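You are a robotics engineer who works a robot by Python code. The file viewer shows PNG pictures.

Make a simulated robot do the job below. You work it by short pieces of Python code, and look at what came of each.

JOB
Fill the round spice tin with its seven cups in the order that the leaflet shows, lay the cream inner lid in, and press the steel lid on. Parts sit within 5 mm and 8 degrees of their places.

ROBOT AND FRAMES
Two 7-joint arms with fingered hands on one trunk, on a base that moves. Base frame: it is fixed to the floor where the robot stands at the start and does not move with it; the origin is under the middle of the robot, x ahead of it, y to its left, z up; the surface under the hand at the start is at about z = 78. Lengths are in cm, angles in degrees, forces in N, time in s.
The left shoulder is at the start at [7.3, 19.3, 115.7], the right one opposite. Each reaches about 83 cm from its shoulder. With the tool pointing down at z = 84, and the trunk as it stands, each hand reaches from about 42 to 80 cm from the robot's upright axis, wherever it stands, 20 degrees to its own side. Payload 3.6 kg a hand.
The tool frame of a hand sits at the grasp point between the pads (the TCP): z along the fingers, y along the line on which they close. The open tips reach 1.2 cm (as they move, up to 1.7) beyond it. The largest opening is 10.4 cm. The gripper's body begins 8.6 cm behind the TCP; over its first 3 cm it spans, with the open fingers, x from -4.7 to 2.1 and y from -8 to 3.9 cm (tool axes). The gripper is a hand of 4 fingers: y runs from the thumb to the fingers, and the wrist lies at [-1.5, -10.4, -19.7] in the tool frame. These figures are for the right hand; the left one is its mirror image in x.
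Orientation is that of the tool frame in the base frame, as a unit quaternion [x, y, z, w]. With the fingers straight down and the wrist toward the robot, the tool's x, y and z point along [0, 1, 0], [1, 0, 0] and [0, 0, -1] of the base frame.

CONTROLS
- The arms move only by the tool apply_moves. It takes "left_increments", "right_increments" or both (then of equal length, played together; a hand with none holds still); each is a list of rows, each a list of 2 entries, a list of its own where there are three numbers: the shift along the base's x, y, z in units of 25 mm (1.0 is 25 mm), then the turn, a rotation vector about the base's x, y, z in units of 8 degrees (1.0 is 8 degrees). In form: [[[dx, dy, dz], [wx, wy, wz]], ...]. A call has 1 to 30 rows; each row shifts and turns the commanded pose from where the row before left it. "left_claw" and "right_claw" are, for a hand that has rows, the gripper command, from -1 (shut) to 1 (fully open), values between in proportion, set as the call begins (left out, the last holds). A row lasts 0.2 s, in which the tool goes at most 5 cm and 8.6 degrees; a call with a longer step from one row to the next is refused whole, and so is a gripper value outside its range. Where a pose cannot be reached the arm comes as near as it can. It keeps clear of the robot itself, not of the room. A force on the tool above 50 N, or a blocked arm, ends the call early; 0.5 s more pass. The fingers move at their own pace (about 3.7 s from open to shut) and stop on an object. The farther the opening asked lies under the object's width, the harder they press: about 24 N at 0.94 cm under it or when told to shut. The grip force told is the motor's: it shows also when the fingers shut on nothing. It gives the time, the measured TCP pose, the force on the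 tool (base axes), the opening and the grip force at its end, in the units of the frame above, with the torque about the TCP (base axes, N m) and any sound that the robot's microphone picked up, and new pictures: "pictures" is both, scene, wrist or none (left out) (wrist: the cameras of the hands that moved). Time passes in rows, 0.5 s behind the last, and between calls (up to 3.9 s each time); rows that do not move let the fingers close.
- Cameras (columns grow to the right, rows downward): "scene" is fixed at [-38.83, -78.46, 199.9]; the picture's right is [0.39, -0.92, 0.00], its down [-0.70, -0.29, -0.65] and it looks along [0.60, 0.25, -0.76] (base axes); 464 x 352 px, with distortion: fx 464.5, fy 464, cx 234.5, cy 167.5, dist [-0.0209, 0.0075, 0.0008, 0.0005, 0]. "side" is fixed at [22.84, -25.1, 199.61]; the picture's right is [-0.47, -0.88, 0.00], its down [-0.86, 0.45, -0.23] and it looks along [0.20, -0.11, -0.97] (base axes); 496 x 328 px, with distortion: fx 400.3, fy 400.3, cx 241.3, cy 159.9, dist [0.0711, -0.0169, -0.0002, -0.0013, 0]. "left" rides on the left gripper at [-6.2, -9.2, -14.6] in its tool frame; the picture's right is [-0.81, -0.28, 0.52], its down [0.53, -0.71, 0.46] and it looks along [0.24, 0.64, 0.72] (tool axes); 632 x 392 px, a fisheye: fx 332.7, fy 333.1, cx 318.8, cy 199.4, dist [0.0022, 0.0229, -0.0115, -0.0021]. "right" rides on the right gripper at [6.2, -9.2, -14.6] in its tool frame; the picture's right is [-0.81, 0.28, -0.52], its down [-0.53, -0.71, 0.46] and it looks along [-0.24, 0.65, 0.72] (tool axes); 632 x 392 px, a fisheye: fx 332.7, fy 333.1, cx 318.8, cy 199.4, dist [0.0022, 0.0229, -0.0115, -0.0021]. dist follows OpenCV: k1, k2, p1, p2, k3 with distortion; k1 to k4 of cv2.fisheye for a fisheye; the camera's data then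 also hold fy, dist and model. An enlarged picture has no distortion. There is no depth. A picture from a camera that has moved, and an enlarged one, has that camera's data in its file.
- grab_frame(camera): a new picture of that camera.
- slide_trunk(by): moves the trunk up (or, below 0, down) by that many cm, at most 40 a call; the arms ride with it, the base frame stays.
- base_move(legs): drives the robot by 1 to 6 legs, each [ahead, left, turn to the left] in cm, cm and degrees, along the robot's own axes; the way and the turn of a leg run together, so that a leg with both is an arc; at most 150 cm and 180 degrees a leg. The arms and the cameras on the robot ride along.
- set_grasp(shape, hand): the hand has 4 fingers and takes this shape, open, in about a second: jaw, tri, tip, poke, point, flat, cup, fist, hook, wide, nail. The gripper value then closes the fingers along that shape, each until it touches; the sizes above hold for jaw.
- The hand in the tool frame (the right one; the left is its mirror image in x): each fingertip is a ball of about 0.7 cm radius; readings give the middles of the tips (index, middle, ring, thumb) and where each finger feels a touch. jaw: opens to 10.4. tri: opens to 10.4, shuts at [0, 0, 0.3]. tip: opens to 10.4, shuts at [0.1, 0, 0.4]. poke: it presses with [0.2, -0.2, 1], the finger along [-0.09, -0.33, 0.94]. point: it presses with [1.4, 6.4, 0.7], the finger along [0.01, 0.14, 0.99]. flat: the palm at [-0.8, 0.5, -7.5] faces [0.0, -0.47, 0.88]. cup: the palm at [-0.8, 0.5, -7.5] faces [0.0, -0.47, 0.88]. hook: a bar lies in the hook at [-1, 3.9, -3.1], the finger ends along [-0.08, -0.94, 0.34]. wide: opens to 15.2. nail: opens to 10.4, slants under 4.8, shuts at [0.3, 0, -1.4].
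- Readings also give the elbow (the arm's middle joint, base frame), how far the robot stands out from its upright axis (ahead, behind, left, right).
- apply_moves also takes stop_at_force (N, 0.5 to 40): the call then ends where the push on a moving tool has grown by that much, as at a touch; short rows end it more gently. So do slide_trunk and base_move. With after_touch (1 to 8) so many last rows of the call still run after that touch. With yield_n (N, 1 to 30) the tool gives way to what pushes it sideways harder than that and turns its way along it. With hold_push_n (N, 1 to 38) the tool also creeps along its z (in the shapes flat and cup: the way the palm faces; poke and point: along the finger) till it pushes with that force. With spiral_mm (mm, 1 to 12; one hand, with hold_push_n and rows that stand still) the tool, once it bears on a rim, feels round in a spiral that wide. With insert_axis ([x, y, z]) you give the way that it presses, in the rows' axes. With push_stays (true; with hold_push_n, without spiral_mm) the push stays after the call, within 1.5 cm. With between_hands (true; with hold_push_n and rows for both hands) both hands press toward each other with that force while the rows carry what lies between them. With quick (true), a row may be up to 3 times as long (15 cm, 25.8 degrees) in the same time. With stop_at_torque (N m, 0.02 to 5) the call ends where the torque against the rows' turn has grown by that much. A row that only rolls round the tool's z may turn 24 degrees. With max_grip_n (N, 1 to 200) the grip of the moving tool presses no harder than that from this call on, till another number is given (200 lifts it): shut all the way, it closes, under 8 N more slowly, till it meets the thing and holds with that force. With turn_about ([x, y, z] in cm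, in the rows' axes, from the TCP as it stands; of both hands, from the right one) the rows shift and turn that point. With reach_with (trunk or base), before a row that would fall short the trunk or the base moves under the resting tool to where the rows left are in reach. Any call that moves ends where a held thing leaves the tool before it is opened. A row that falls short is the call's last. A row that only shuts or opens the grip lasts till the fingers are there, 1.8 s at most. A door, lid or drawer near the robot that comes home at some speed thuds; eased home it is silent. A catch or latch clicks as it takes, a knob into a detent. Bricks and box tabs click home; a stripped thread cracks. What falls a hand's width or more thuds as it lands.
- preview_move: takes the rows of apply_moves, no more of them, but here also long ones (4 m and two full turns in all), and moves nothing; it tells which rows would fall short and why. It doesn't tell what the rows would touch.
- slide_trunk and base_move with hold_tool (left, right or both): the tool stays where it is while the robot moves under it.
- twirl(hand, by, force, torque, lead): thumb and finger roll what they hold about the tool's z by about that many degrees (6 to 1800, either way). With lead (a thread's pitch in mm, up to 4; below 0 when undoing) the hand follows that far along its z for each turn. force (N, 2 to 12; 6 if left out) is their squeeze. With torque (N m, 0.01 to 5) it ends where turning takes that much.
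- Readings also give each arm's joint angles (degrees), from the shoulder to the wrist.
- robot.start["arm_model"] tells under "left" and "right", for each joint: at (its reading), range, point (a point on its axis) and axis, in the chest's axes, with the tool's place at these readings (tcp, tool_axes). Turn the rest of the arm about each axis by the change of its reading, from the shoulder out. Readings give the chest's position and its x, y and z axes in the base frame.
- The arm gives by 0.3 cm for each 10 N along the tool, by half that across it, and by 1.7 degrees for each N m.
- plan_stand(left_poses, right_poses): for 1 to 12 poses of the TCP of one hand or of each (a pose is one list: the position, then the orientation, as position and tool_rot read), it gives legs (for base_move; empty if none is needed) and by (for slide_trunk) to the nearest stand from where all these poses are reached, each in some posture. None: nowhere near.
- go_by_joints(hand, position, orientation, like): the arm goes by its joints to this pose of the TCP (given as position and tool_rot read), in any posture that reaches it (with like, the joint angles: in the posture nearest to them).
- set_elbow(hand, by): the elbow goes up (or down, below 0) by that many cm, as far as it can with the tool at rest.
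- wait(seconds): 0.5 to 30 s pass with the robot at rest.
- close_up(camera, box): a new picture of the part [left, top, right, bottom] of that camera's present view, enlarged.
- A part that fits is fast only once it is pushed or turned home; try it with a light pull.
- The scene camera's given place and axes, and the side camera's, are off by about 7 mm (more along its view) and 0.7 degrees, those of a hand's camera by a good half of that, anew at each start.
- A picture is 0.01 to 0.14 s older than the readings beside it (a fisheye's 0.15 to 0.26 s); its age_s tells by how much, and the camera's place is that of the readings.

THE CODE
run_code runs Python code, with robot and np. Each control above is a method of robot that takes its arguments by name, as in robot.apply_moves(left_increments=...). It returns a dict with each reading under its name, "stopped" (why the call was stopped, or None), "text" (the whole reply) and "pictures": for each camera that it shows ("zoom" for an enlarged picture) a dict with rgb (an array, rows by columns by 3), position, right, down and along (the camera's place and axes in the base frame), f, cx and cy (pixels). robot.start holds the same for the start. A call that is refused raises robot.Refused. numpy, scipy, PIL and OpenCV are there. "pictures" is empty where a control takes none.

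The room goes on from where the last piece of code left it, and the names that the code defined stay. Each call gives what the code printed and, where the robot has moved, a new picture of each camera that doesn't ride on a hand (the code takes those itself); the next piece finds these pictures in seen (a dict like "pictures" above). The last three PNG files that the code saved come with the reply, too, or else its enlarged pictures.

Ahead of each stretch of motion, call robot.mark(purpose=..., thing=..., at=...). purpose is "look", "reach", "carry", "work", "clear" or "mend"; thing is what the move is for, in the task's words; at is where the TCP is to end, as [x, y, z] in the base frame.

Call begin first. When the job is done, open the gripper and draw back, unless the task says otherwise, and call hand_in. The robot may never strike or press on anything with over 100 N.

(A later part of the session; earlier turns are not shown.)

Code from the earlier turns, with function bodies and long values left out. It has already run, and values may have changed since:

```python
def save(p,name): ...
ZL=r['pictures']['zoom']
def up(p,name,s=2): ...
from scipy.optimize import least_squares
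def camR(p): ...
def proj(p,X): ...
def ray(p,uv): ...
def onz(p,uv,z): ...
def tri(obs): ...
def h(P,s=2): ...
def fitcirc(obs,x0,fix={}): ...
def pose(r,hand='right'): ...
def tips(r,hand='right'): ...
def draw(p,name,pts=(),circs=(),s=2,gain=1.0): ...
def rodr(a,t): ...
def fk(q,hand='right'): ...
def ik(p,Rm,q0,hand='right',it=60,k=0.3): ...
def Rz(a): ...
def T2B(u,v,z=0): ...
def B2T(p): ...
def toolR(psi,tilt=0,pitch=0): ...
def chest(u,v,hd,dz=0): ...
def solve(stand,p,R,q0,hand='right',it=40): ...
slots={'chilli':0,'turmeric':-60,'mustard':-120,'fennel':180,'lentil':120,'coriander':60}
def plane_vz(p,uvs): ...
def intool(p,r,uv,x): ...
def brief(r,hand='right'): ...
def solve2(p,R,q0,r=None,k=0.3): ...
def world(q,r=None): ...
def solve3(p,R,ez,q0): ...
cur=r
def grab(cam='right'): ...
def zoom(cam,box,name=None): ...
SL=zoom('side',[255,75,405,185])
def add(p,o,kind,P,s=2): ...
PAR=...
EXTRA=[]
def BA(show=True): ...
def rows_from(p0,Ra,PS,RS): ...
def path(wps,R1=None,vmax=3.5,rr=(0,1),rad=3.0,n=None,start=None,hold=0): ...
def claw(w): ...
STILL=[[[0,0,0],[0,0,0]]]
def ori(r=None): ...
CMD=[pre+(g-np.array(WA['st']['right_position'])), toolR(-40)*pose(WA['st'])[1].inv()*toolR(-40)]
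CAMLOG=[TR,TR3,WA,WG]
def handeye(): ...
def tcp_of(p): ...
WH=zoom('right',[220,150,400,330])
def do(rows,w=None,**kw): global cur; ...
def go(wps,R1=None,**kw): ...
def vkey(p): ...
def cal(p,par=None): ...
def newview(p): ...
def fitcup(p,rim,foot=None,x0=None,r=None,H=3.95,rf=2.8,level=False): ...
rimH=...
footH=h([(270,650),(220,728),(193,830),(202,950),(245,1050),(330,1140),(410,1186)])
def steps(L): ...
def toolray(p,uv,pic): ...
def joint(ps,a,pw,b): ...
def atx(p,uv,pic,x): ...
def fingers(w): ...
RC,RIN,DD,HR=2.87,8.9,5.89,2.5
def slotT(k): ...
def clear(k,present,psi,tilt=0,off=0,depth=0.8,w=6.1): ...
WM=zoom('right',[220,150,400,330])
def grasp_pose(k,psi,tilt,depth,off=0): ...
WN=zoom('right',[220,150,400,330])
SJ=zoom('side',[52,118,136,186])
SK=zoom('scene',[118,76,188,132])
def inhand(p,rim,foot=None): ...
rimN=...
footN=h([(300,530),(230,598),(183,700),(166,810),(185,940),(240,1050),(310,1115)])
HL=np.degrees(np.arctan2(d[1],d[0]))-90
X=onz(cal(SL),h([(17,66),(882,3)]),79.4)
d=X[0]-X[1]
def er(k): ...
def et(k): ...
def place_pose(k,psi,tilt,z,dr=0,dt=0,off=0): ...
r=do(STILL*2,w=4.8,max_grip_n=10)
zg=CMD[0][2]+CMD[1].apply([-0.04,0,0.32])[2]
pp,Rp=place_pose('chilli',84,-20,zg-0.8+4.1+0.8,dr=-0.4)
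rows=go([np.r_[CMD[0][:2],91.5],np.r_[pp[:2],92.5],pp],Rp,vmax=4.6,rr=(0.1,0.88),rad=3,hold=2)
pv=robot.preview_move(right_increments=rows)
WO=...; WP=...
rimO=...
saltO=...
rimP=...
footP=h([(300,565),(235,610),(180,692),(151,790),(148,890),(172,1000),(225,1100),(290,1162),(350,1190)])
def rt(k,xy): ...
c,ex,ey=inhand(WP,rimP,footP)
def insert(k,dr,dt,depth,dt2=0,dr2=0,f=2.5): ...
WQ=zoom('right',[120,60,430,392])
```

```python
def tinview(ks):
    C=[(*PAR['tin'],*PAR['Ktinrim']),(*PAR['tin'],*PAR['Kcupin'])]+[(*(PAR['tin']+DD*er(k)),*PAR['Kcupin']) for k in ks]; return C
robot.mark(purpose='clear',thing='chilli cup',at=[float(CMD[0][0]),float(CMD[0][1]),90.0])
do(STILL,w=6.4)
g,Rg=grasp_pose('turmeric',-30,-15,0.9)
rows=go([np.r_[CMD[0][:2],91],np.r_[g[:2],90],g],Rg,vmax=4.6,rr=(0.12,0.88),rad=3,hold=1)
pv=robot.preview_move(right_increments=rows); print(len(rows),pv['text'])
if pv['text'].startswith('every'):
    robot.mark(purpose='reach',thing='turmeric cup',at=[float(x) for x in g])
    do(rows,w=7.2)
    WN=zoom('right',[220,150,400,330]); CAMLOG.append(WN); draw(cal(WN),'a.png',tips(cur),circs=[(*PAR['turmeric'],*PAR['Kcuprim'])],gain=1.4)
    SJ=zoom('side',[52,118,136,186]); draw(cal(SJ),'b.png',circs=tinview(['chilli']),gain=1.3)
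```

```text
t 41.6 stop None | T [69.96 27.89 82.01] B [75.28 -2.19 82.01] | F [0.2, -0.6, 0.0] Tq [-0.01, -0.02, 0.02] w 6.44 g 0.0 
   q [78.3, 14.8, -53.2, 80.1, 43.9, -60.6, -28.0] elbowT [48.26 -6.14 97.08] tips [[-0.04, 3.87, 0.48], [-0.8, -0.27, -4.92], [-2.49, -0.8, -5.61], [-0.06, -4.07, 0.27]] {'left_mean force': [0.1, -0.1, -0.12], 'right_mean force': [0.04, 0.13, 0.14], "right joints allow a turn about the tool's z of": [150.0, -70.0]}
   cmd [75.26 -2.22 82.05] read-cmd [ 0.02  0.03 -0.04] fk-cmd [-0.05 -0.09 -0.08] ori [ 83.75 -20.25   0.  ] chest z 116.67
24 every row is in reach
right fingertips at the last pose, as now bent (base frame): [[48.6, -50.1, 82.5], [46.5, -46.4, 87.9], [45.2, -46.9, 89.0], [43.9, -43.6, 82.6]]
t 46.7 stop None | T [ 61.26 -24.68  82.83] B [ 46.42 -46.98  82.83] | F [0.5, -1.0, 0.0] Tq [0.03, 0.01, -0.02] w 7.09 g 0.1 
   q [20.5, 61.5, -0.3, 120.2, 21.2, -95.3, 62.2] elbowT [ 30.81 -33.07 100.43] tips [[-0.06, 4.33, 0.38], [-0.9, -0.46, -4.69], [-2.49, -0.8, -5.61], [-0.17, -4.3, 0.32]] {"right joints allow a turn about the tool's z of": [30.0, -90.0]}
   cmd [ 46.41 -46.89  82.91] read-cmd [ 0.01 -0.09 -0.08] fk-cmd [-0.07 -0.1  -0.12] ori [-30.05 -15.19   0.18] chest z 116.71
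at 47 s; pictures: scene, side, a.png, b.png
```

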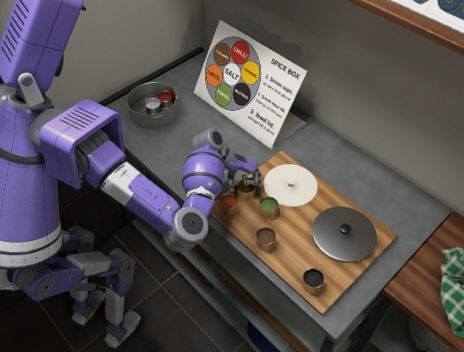

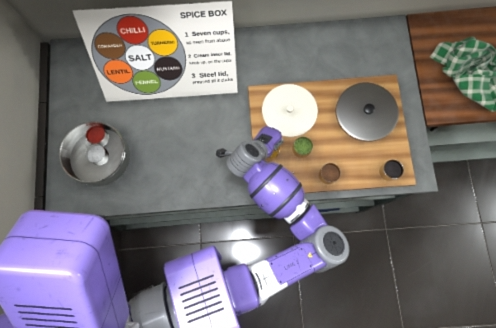

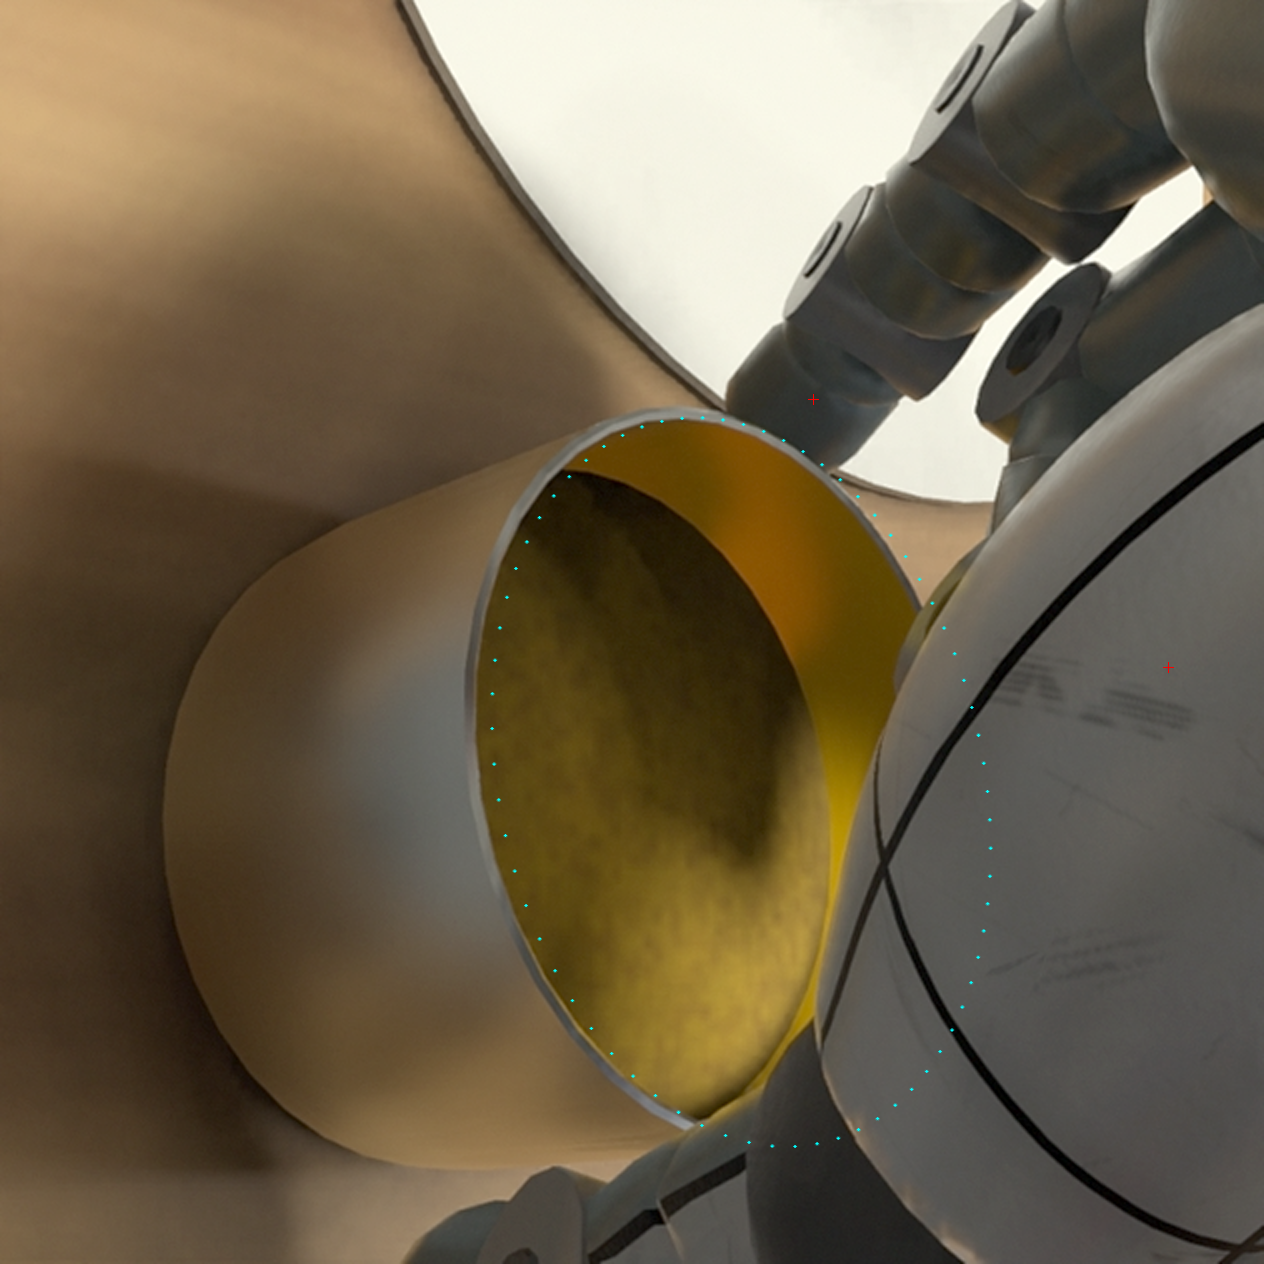

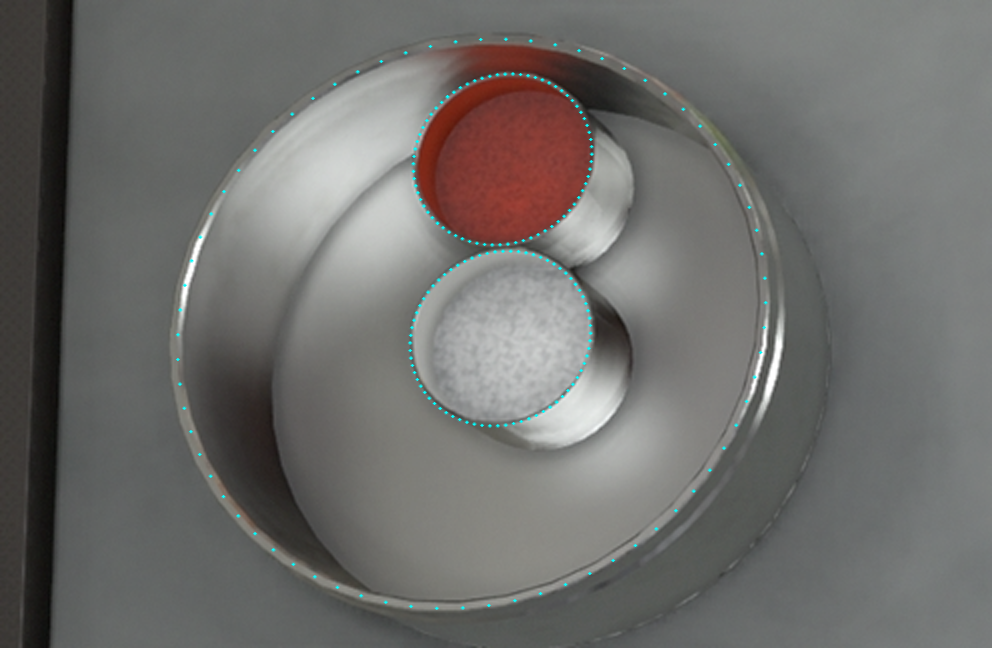

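```python
def take_and_carry(k,psi,tilt,dt=0,off=0,box=[120,60,430,392],others=()):
    global WO,WP,zg
    r=do(STILL*2,w=4.8,max_grip_n=10)
    zg=CMD[0][2]+CMD[1].apply([-0.04,0,0.32])[2]
    pp,Rp=place_pose(k,psi,tilt,zg-0.8+4.9,dr=-0.35,dt=dt,off=off)
    ft=np.array(r['right_fingertips']); pp=pp-Rp.apply([0,(ft[0,1]+ft[3,1])/2,0])
    rows=go([np.r_[CMD[0][:2],91.5],np.r_[pp[:2],92.5],pp],Rp,vmax=4.6,rr=(0.1,0.86),rad=3,hold=2)
    pv=robot.preview_move(right_increments=rows); print(len(rows),pv['text'])
    if r['right_gripper_force']>5 and pv['text'].startswith('every'):
        robot.mark(purpose='carry',thing=k+' cup',at=[float(pp[0]),float(pp[1]),82.1])
        do(rows)
        WO=zoom('right',box); CAMLOG.append(WO); draw(cal(WO),'a.png',circs=tinview(others),gain=1.5)
        WP=zoom('right',[220,150,400,330]); draw(cal(WP),'b.png',gain=1.5)
rimN=h([(680,413),(615,426),(555,468),(505,540),(478,630),(471,720),(482,840),(520,950),(580,1045),(660,1110),(750,426),(820,470),(880,540),(915,600)])
footN=h([(270,572),(215,635),(177,725),(164,820),(180,935),(225,1040),(290,1115),(360,1152)])
inhand(WN,rimN); c,ex,ey=inhand(WN,rimN,footN)
if abs(ex)<0.25: take_and_carry('turmeric',13,-15,dt=-0.2,others=['chilli'])
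```

```text
rim [ 46.39 -46.8   83.49] foot [ 46.39 -46.8   79.54] rms 0.015 | from pinch: across 0.10 along -0.01 up 0.95 | lean across -0.0 along -0.0
rim [ 46.39 -46.85  83.44] foot [ 46.41 -46.86  79.49] rms 0.013 | from pinch: across 0.07 along 0.03 up 0.90 | lean across -0.2 along -0.4
t 48.0 stop None | T [ 61.28 -24.69  82.83] B [ 46.43 -47.    82.83] | F [0.4, -0.6, -0.5] Tq [-0.02, 0.0, 0.0] w 5.25 g 9.8 
   q [20.5, 61.5, -0.2, 120.2, 21.3, -95.2, 62.2] elbowT [ 30.81 -33.07 100.43] tips [[0.0, 3.34, 0.44], [-0.83, -0.4, -5.34], [-2.52, -0.58, -6.2], [0.03, -3.41, 0.36]] {'left_mean force': [0.14, -0.02, -0.21], 'right_mean force': [0.03, 0.03, 0.06], 'right_touch': [[-0.06, 2.84, 0.43], None, None, [0.14, -2.92, 0.3]], "right joints allow a turn about the tool's z of": [30.0, -90.0]}
   cmd [ 46.41 -46.89  82.91] read-cmd [ 0.02 -0.11 -0.08] fk-cmd [-0.01 -0.09 -0.09] ori [-30.05 -15.19   0.18] chest z 116.71
18 every row is in reach
right fingertips at the last pose, as now bent (base frame): [[73.6, -6.2, 86.6], [70.0, -4.8, 92.4], [69.6, -6.1, 93.7], [67.0, -4.9, 86.7]]
t 51.8 stop None | T [66.8  23.02 86.97] B [70.45 -5.4  86.97] | F [-0.3, -0.1, -0.6] Tq [0.02, 0.01, 0.0] w 5.22 g 10.0 
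   q [88.4, 12.0, -67.8, 91.3, 19.1, -101.0, 57.4] elbowT [ 50.44  -3.71 100.79] tips [[0.0, 3.34, 0.44], [-0.78, -0.28, -5.83], [-2.51, -0.46, -6.46], [0.03, -3.41, 0.36]] {'left_mean force': [0.16, 0.08, -0.63], 'right_mean force': [-0.01, 0.08, -0.85], 'right_touch': [[-0.01, 2.91, 0.37], None, None, [0.08, -2.91, 0.24]], "right joints allow a turn about the tool's z of": [30.0, -120.0]}
   cmd [70.38 -5.46 87.01] read-cmd [ 0.07  0.06 -0.04] fk-cmd [-0.06 -0.03 -0.17] ori [ 12.93 -15.01  -0.07] chest z 116.66
at 52 s; pictures: scene, side, a.png, b.png
```

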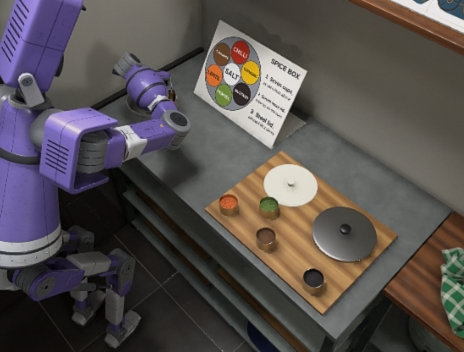

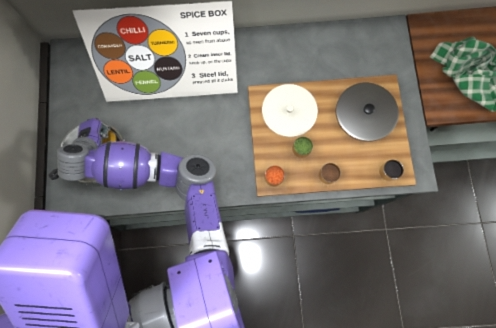

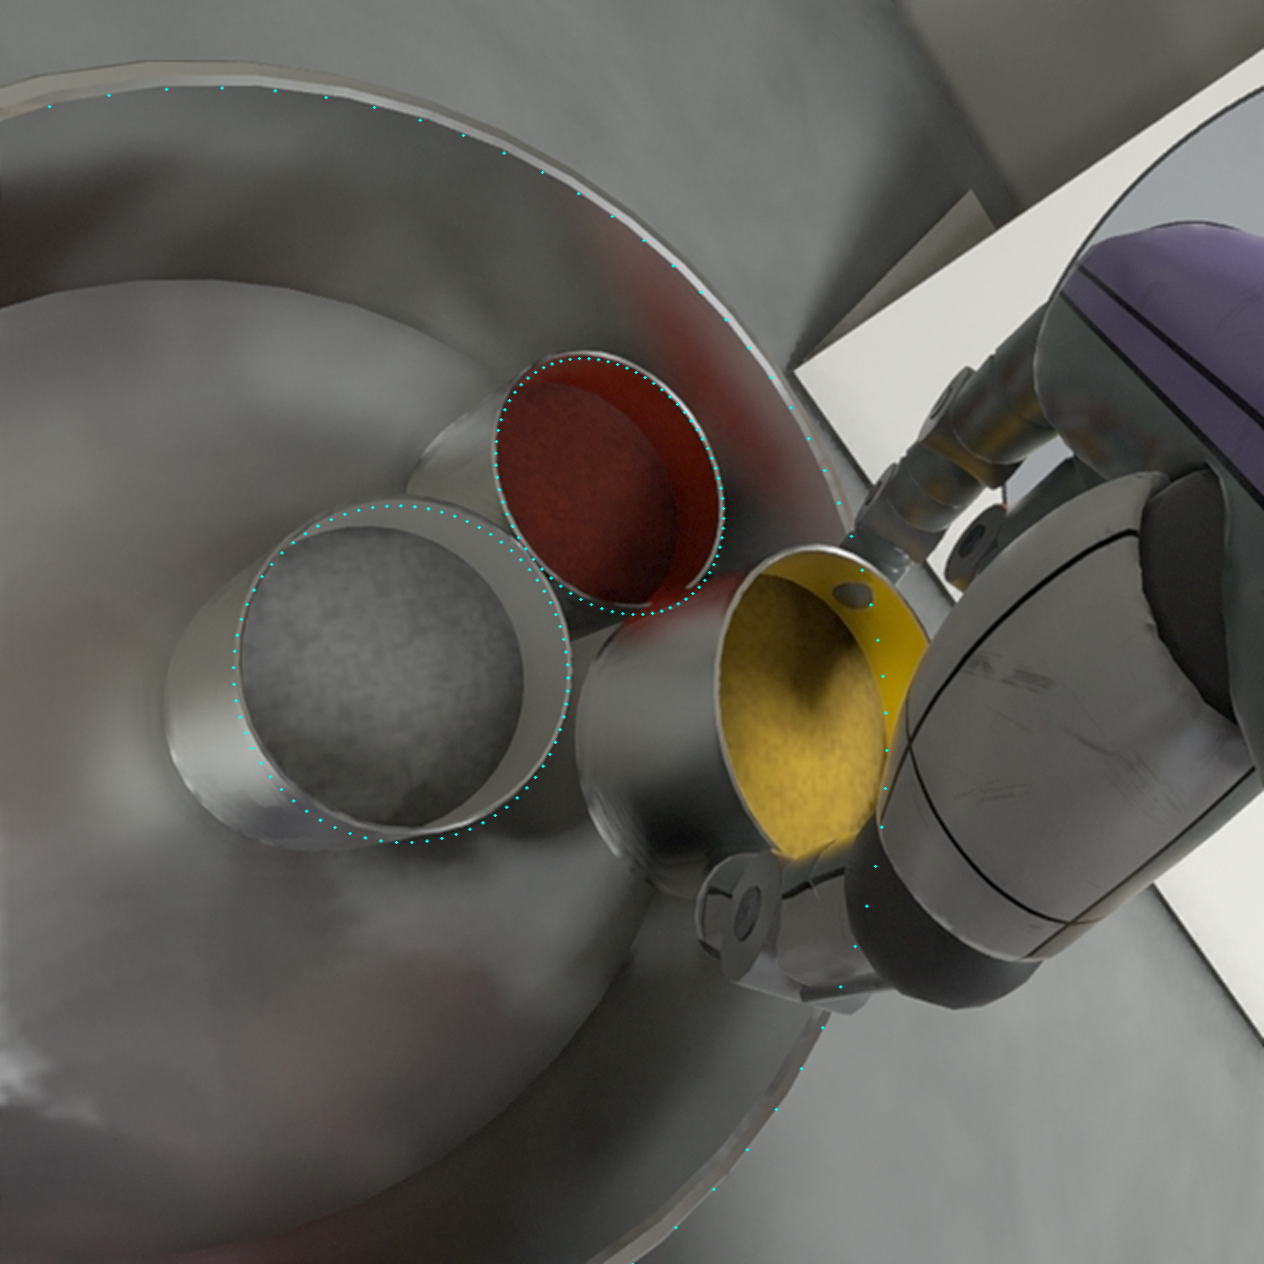

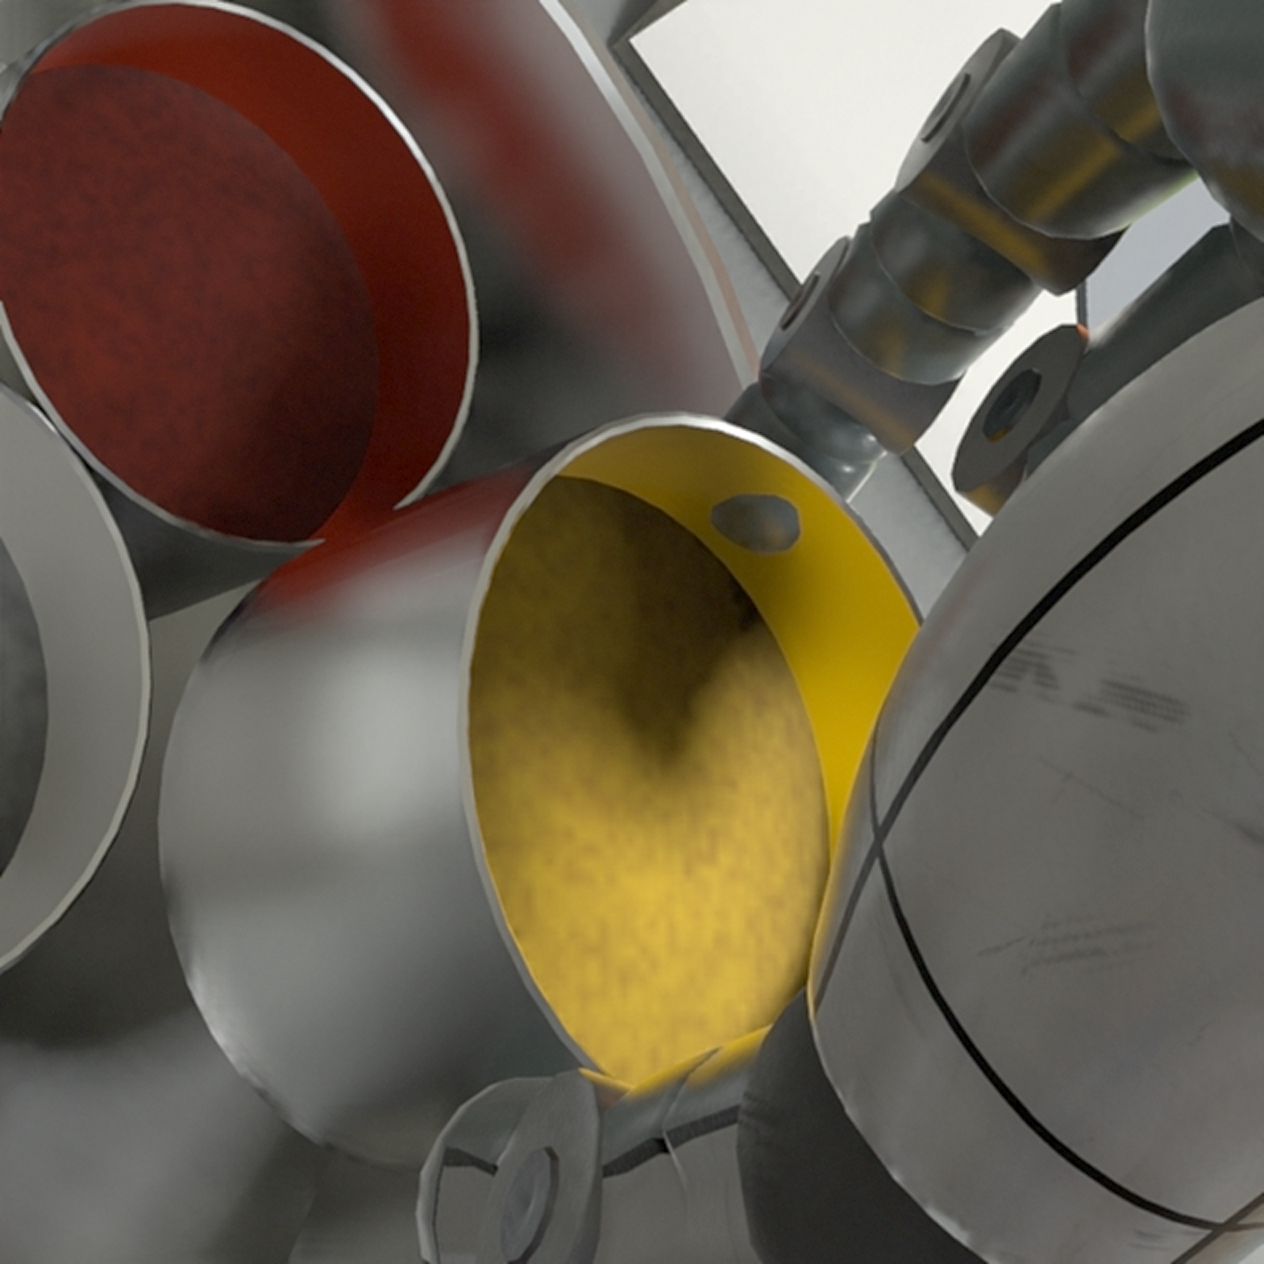

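```python
POS={}
def local(p,tinpts,cs,floor=None):
    key=vkey(p); names=list(cs)
    def res(v):
        P=dict(PAR); P[key]=v[:6]; q=cal(p,P); o=[v[:6]/np.array([.2,.2,.2,.13,.13,.13])]
        X=onz(q,tinpts,PAR['Ktinrim'][0]); o.append((np.hypot(*(X[:,:2]-PAR['tin']).T)-PAR['Ktinrim'][1])/0.05)
        if floor is not None: X=onz(q,floor,PAR['Ktinfloor'][0]); o.append((np.hypot(*(X[:,:2]-PAR['tin']).T)-PAR['Ktinfloor'][1])/0.1)
        for i,n in enumerate(names):
            X=onz(q,cs[n],PAR['Kcupin'][0]); o.append((np.hypot(*(X[:,:2]-v[6+2*i:8+2*i]).T)-PAR['Kcupin'][1])/0.03)
        return np.concatenate(o)
    x0=np.r_[np.zeros(6),np.concatenate([PAR['tin']+(DD*er(n) if n!='salt' else 0) for n in names]) if names else []]
    s=least_squares(res,x0,loss='soft_l1'); PAR[key]=s.x[:6]; print('view',s.x[:6],'rms',np.sqrt(np.mean(s.fun**2)).round(2))
    for i,n in enumerate(names): POS[n]=s.x[6+2*i:8+2*i]; print(n,POS[n],POS[n]-PAR['tin'] if n=='salt' else rt(n,POS[n]))
def report(k,c):
    print('rim r,t',rt(k,c[0]),'foot r,t',rt(k,c[1]),'salt',rt(k,POS['salt']))
    lo=rt(k,POS['salt'])[0]+5.75; print('radial range',round(lo,2),6.03)
    tg=PAR['tin']+(lo+6.03)/2*er(k); print('gaps at slot',{n:round(float(np.linalg.norm(tg-POS[n])-5.75),2) for n in POS if np.linalg.norm(tg-POS[n])<7 and n!=k})
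local(WO,h([(20,105),(100,87),(200,77),(320,88),(420,113),(510,150),(600,202),(680,267),(750,346),(800,420),(835,490),(815,1035),(775,1103),(730,1165),(670,1225),(630,1255)]),
 {'salt':h([(400,499),(330,512),(278,547),(246,600),(237,665),(252,732),(295,790),(350,823),(415,833),(480,817),(535,775),(565,710),(568,640),(545,575),(500,527),(450,505)]),
  'chilli':h([(585,352),(535,365),(505,400),(495,455),(507,515),(540,566),(585,598),(635,606),(695,582),(719,540),(721,480),(700,425),(665,382),(625,359)])},
 floor=h([(10,304),(100,285),(200,279),(300,293),(400,326)]))
rimP=h([(675,418),(612,430),(552,470),(502,536),(473,620),(464,720),(475,840),(512,950),(565,1040),(750,436),(820,482),(880,553),(912,610)])
footP=h([(255,590),(205,655),(172,730),(159,820),(172,930),(215,1035),(280,1115),(350,1155)])
c,ex,ey=inhand(WP,rimP,footP); report('turmeric',c)
```

```text
view [0.06 0.05 0.11 0.14 0.11 0.07] rms 0.96
salt [70.06 -0.13] [ 0.11 -0.09]
chilli [75.4  -2.47] [5.96 0.01]
rim [70.51 -5.55 87.46] foot [70.53 -5.55 83.51] rms 0.01 | from pinch: across -0.07 along 0.01 up 0.77 | lean across 0.0 along -0.3
rim r,t [ 5.53 -0.02] foot r,t [5.54 0.  ] salt [0.1 0.1]
radial range 5.85 6.03
gaps at slot {'salt': 0.09, 'chilli': 0.2}
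at 52 s; pictures: none, as the robot has not moved
```

```python
insert('turmeric',0.41,-0.05,4.9,dt2=0.1)
WQ=zoom('right',[120,60,430,392]); CAMLOG.append(WQ); draw(cal(WQ),'a.png',circs=tinview(['chilli','turmeric']),gain=1.5)
```

```text
t 55.9 stop stopped in row 18 (right hand): the force on the tool changed by as much as was asked; the commanded pose now lies on the row's line, as far along as the tool got | T [66.94 22.62 82.05] B [70.42 -5.83 82.05] | F [-0.3, -0.8, 0.5] Tq [-0.01, 0.01, 0.02] w 5.24 g 9.8 
   q [84.9, 12.7, -70.8, 87.9, 16.4, -94.8, 59.5] elbowT [49.31 -3.99 99.09] tips [[0.0, 3.34, 0.44], [-0.78, -0.28, -5.83], [-2.51, -0.46, -6.46], [-0.09, -3.4, 0.32]] {'right_touch': [[-0.05, 2.9, 0.34], None, None, [0.0, -2.77, 0.24]], "right joints allow a turn about the tool's z of": [80.0, -120.0], 'stopped in row 18 (right hand)': "the force on the tool changed by as much as was asked; the commanded pose now lies on the row's line, as far along as the tool got"}
   cmd [70.48 -5.86 81.66] read-cmd [-0.06  0.03  0.39] fk-cmd [-0.08 -0.07  0.33] ori [ 12.93 -15.01  -0.07] chest z 116.66
went down 4.973756923064485
at 56 s; pictures: scene, side, a.png
```

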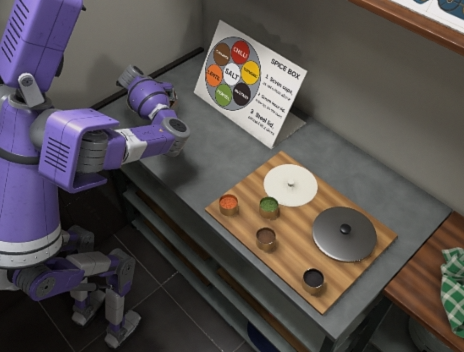

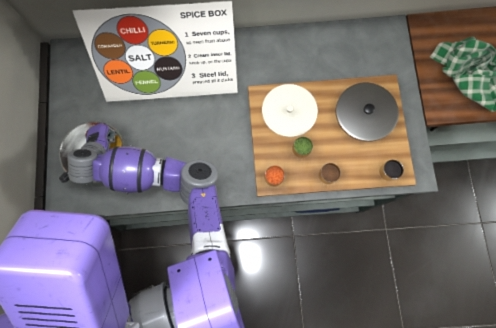

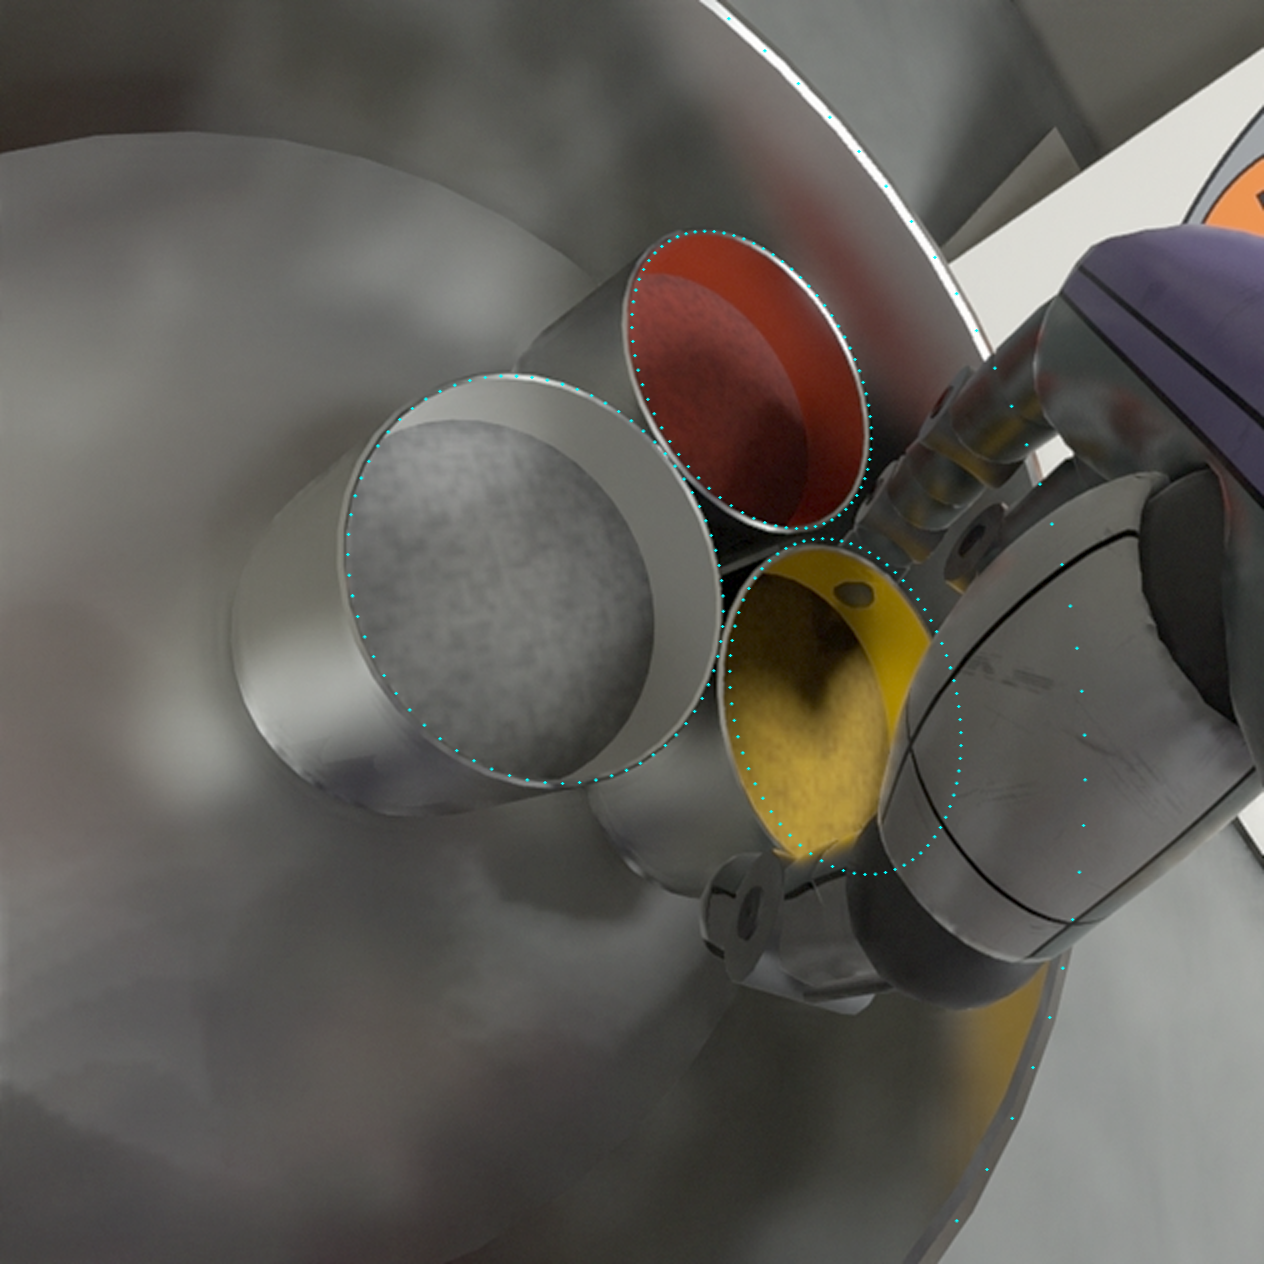

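```python
local(WQ,h([(720,12),(790,75),(860,153),(915,225),(960,302),(985,352),(1050,985),(1028,1065),(995,1145),(955,1212),(925,1250)]),
 {'salt':h([(505,375),(440,388),(385,428),(350,490),(341,560),(358,640),(405,715),(470,764),(550,785),(625,772),(685,725),(716,655),(718,575),(690,490),(635,422),(570,386)]),
  'chilli':h([(700,231),(655,246),(629,290),(627,350),(650,420),(690,478),(740,517),(795,530),(845,505),(868,440),(855,365),(810,290),(755,245)]),
  'turmeric':h([(815,545),(770,561),(738,600),(722,660),(725,730),(745,795),(772,842),(870,565),(905,600),(928,635)])})
def chainprev(L):
    p,R=CMD; rows=rows_from(p,R,[x[0] for x in L],[x[1] for x in L]); print(robot.preview_move(right_increments=rows)['text'])
g,Rg=grasp_pose('mustard',-40,-15,0.9); pp,Rp=place_pose('mustard',-47,-15,81.8)
U=np.array([0,0,9.])
chainprev([(CMD[0]+U,CMD[1]),(g+U,Rg),(g,Rg),(g+U,Rg),(pp+U+[0,0,1],Rp),(pp,Rp)])
```

```text
view [0.12 0.05 0.17 0.05 0.03 0.03] rms 0.7
salt [69.95 -0.19] [-0.   -0.14]
chilli [75.25 -2.53] [ 5.86 -0.11]
turmeric [70.33 -5.95] [ 5.91 -0.24]
every row is in reach
right fingertips at the last pose, as now bent (base frame): [[66.2, -6.7, 81.7], [65.8, -2.9, 87.9], [64.4, -3.2, 89.0], [63.9, -0.3, 81.8]]
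at 56 s; pictures: scene, side
```

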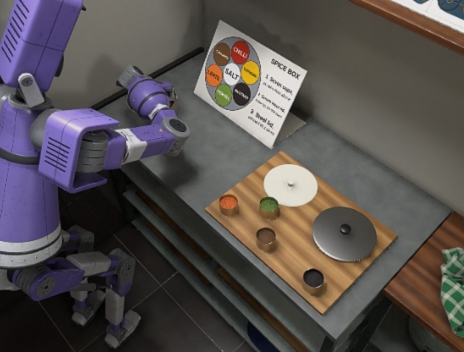

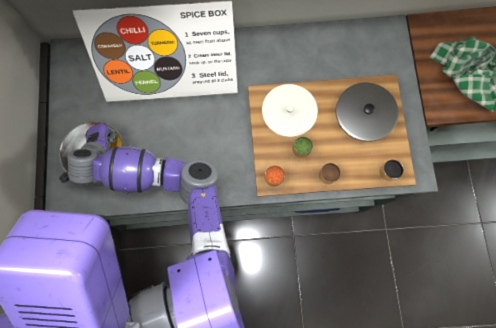

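```python
def release_and_reach(prev,k,psi,tilt,depth,placed,off=0,w=6.2):
    global WN,SJ
    g,Rg=grasp_pose(k,psi,tilt,depth,off)
    rows=STILL+go([np.r_[CMD[0][:2],90.5],np.r_[g[:2],90],g+[0,0,4]],Rg,vmax=4.7,rr=(0.12,0.92),rad=3)
    pv=robot.preview_move(right_increments=rows); print(len(rows),pv['text'])
    if not pv['text'].startswith('every'): return
    robot.mark(purpose='clear',thing=prev+' cup',at=[float(CMD[0][0]),float(CMD[0][1]),90.0])
    do(STILL,w=w)
    if cur.get('right_touch') and any(t is not None for t in cur['right_touch']) and cur['right_gripper_force']>1.5: print('still touching'); return
    robot.mark(purpose='reach',thing=k+' cup',at=[float(x) for x in g])
    if do(rows[1:])['stopped']: return
    do(go([g],Rg,vmax=1.6,hold=1),w=7.4)
    WN=zoom('right',[220,150,400,330]); CAMLOG.append(WN); draw(cal(WN),'a.png',tips(cur),circs=[(*PAR[k],*PAR['Kcuprim'])],gain=1.5)
    SJ=zoom('side',[52,118,136,186]); draw(cal(SJ),'b.png',circs=tinview(placed),gain=1.3)
release_and_reach('turmeric','mustard',-40,-15,0.9,['chilli','turmeric'])
```

```text
26 every row is in reach
right fingertips at the last pose, as now bent (base frame): [[25.2, -78.6, 86.5], [24.3, -74.9, 92.7], [22.9, -75.4, 93.8], [22.1, -72.5, 86.6]]
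t 57.1 stop None | T [66.94 22.62 82.04] B [70.42 -5.83 82.04] | F [-0.3, -0.1, 0.2] Tq [-0.01, 0.0, -0.01] w 6.22 g 0.1 
   q [84.8, 12.7, -70.8, 87.9, 16.4, -94.8, 59.6] elbowT [49.31 -3.99 99.09] tips [[-0.04, 3.81, 0.43], [-0.83, -0.31, -5.05], [-2.47, -0.82, -5.82], [-0.02, -3.94, 0.34]] {'left_mean force': [0.0, 0.1, 0.12], 'right_mean force': [-0.04, -0.09, 0.12], "right joints allow a turn about the tool's z of": [80.0, -120.0]}
   cmd [70.48 -5.86 82.04] read-cmd [-0.06  0.03 -0.  ] fk-cmd [-0.13 -0.05 -0.14] ori [ 12.93 -15.01  -0.07] chest z 116.66
t 62.6 stop None | T [ 51.86 -59.78  86.87] B [ 23.85 -75.46  86.87] | F [-0.2, 1.1, -0.8] Tq [-0.01, 0.01, -0.03] w 6.21 g 0.0 
   q [53.3, 111.7, -77.9, 79.3, 72.4, -21.9, 53.5] elbowT [ 27.71 -36.99 124.22] tips [[-0.04, 3.81, 0.43], [-0.91, -0.4, -4.65], [-2.52, -0.7, -5.53], [-0.02, -3.94, 0.34]] {"right joints allow a turn about the tool's z of": [110.0, 0.0]}
   cmd [ 23.96 -75.54  86.91] read-cmd [-0.11  0.08 -0.04] fk-cmd [-0.11  0.02 -0.03] ori [-40.02 -15.22   0.05] chest z 116.74
t 63.7 stop None | T [ 51.86 -59.88  82.79] B [ 23.81 -75.55  82.79] | F [-0.2, -0.6, 0.0] Tq [0.0, 0.01, 0.0] w 7.37 g 0.0 
   q [53.9, 106.4, -81.4, 76.1, 64.2, -19.7, 61.7] elbowT [ 28.94 -37.31 121.8 ] tips [[-0.02, 4.38, 0.41], [-0.91, -0.4, -4.65], [-2.52, -0.7, -5.53], [0.0, -4.49, 0.26]] {"right joints allow a turn about the tool's z of": [100.0, 0.0]}
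   cmd [ 23.96 -75.54  82.91] read-cmd [-0.15 -0.01 -0.12] fk-cmd [-0.14  0.03 -0.16] ori [-40.03 -15.19   0.16] chest z 116.73
at 64 s; pictures: scene, side, a.png, b.png
```

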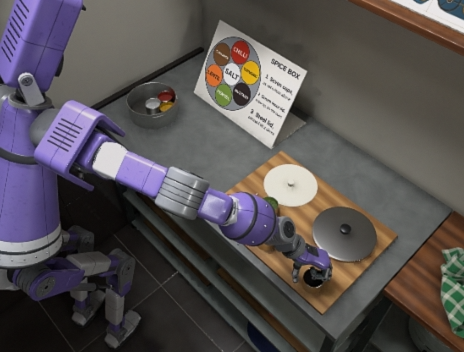

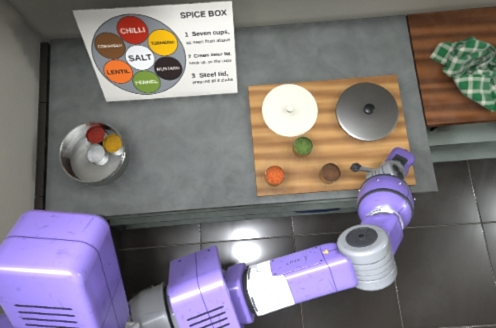

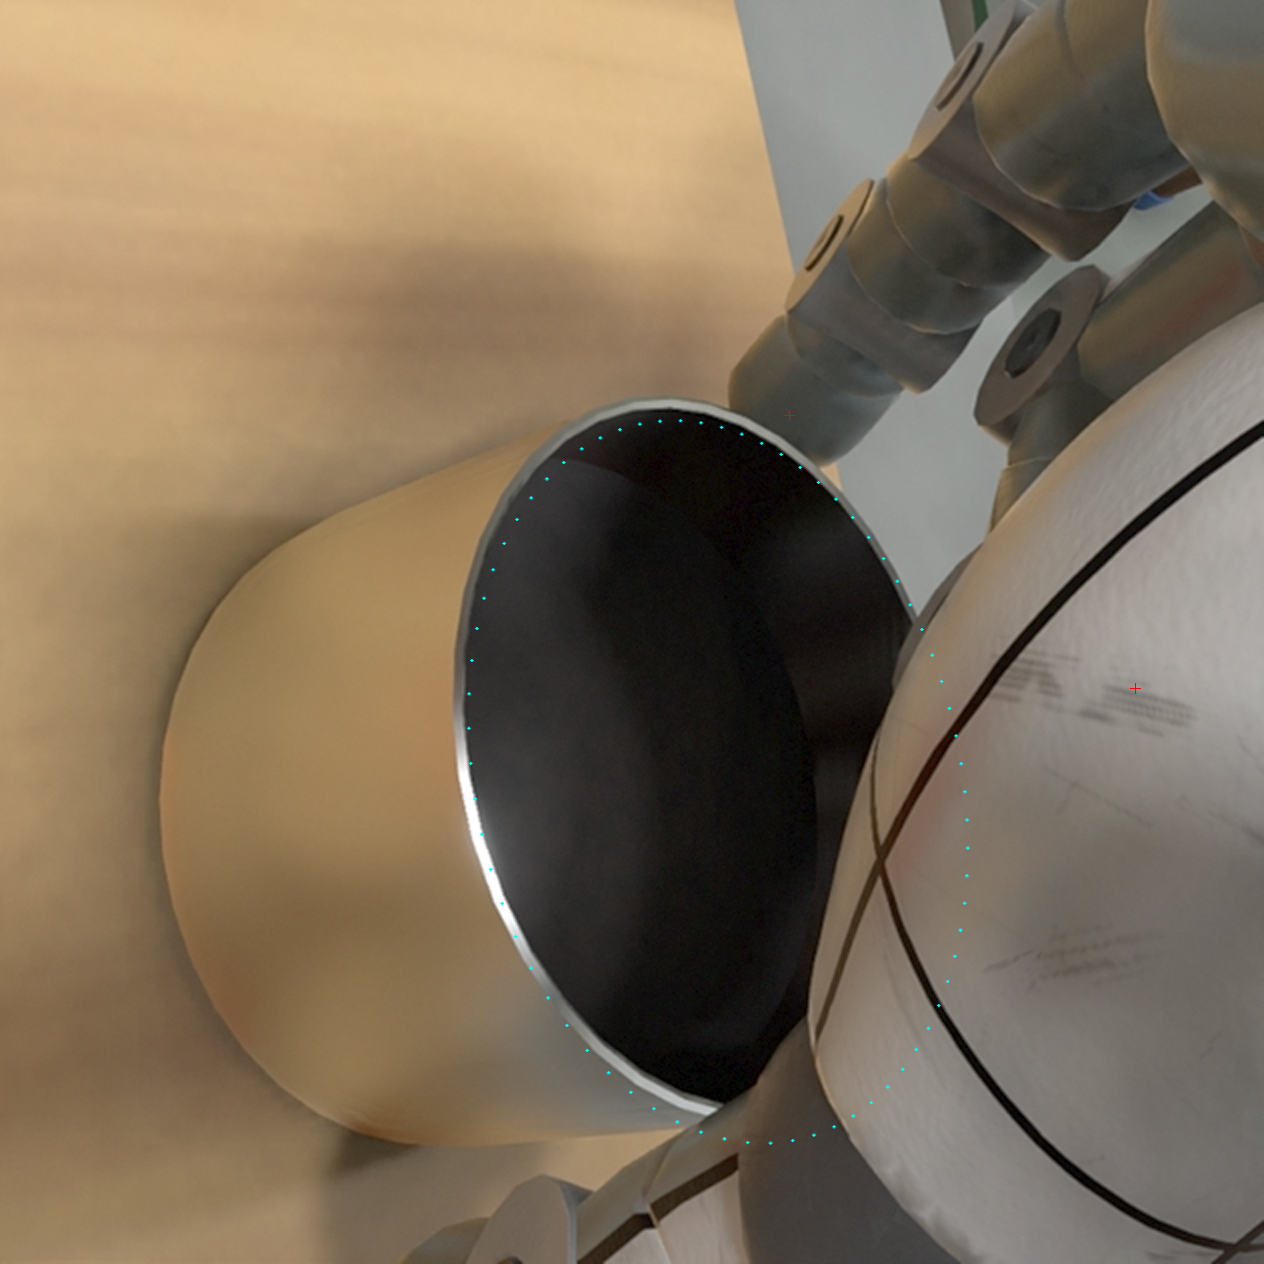

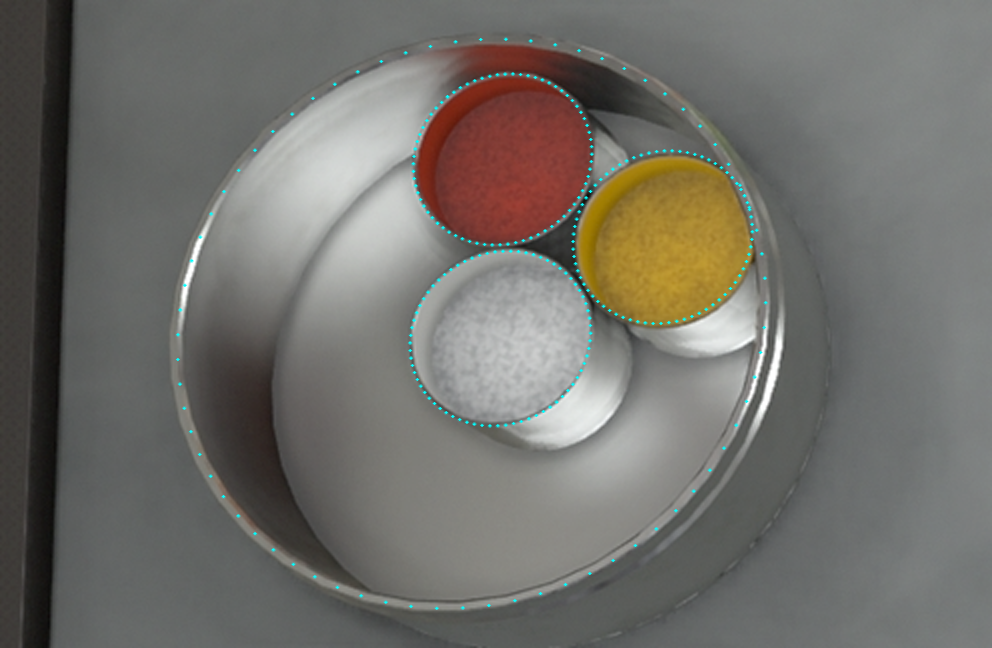

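```python
rimN=h([(665,404),(600,417),(540,462),(492,535),(466,625),(459,720),(474,830),(515,935),(580,1030),(660,1091),(745,422),(815,468),(875,540),(912,610)])
footN=h([(270,553),(212,615),(175,700),(160,800),(178,920),(222,1020),(285,1090),(360,1131)])
inhand(WN,rimN); c,ex,ey=inhand(WN,rimN,footN)
if abs(ex)<0.27: take_and_carry('mustard',-46,-15,dt=-0.35,others=['chilli','turmeric'])
```

```text
rim [ 24.   -75.65  83.48] foot [ 24.   -75.65  79.53] rms 0.014 | from pinch: across 0.10 along 0.20 up 0.74 | lean across 0.0 along -0.0
rim [ 23.99 -75.71  83.41] foot [ 24.03 -75.74  79.46] rms 0.011 | from pinch: across 0.07 along 0.25 up 0.67 | lean across -0.3 along -0.6
t 65.4 stop None | T [ 51.82 -59.88  82.79] B [ 23.78 -75.54  82.79] | F [-0.5, -0.1, -0.1] Tq [-0.02, -0.01, -0.01] w 5.1 g 8.7 
   q [53.9, 106.4, -81.4, 76.1, 64.1, -19.7, 61.8] elbowT [ 28.94 -37.31 121.8 ] tips [[-0.01, 3.23, 0.4], [-0.82, -0.21, -5.27], [-2.49, -0.71, -6.17], [0.0, -3.4, 0.28]] {'left_mean force': [0.06, 0.0, -0.19], 'right_mean force': [-0.11, 0.12, -0.25], 'right_touch': [[-0.16, 2.81, 0.44], None, None, [0.07, -2.89, 0.36]], "right joints allow a turn about the tool's z of": [100.0, 0.0]}
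   cmd [ 23.96 -75.54  82.91] read-cmd [-0.18  0.   -0.12] fk-cmd [-0.15  0.03 -0.15] ori [-40.02 -15.22   0.05] chest z 116.73
27 every row is in reach
right fingertips at the last pose, as now bent (base frame): [[66.3, -6.0, 86.6], [65.7, -2.5, 92.4], [64.2, -2.6, 93.7], [64.0, 0.2, 86.8]]
t 71.7 stop None | T [61.   23.3  86.99] B [65.24 -2.84 86.99] | F [0.0, 0.5, -1.1] Tq [0.0, 0.0, -0.02] w 5.09 g 7.3 
   q [116.2, -3.8, -104.7, 67.4, 74.1, -110.2, 126.2] elbowT [ 51.79   5.67 113.62] tips [[-0.01, 3.23, 0.4], [-0.82, -0.17, -5.8], [-2.53, -0.37, -6.63], [0.0, -3.4, 0.28]] {'left_mean force': [-0.06, -0.53, -0.26], 'right_mean force': [0.37, 0.21, -0.4], 'right_touch': [[0.05, 2.84, 0.44], None, None, [0.17, -2.9, 0.31]], "right joints allow a turn about the tool's z of": [30.0, -190.0]}
   cmd [65.41 -3.05 87.01] read-cmd [-0.17  0.21 -0.02] fk-cmd [-0.2   0.12 -0.05] ori [-46.17 -15.03   0.14] chest z 116.7
at 72 s; pictures: scene, side, a.png, b.png
```

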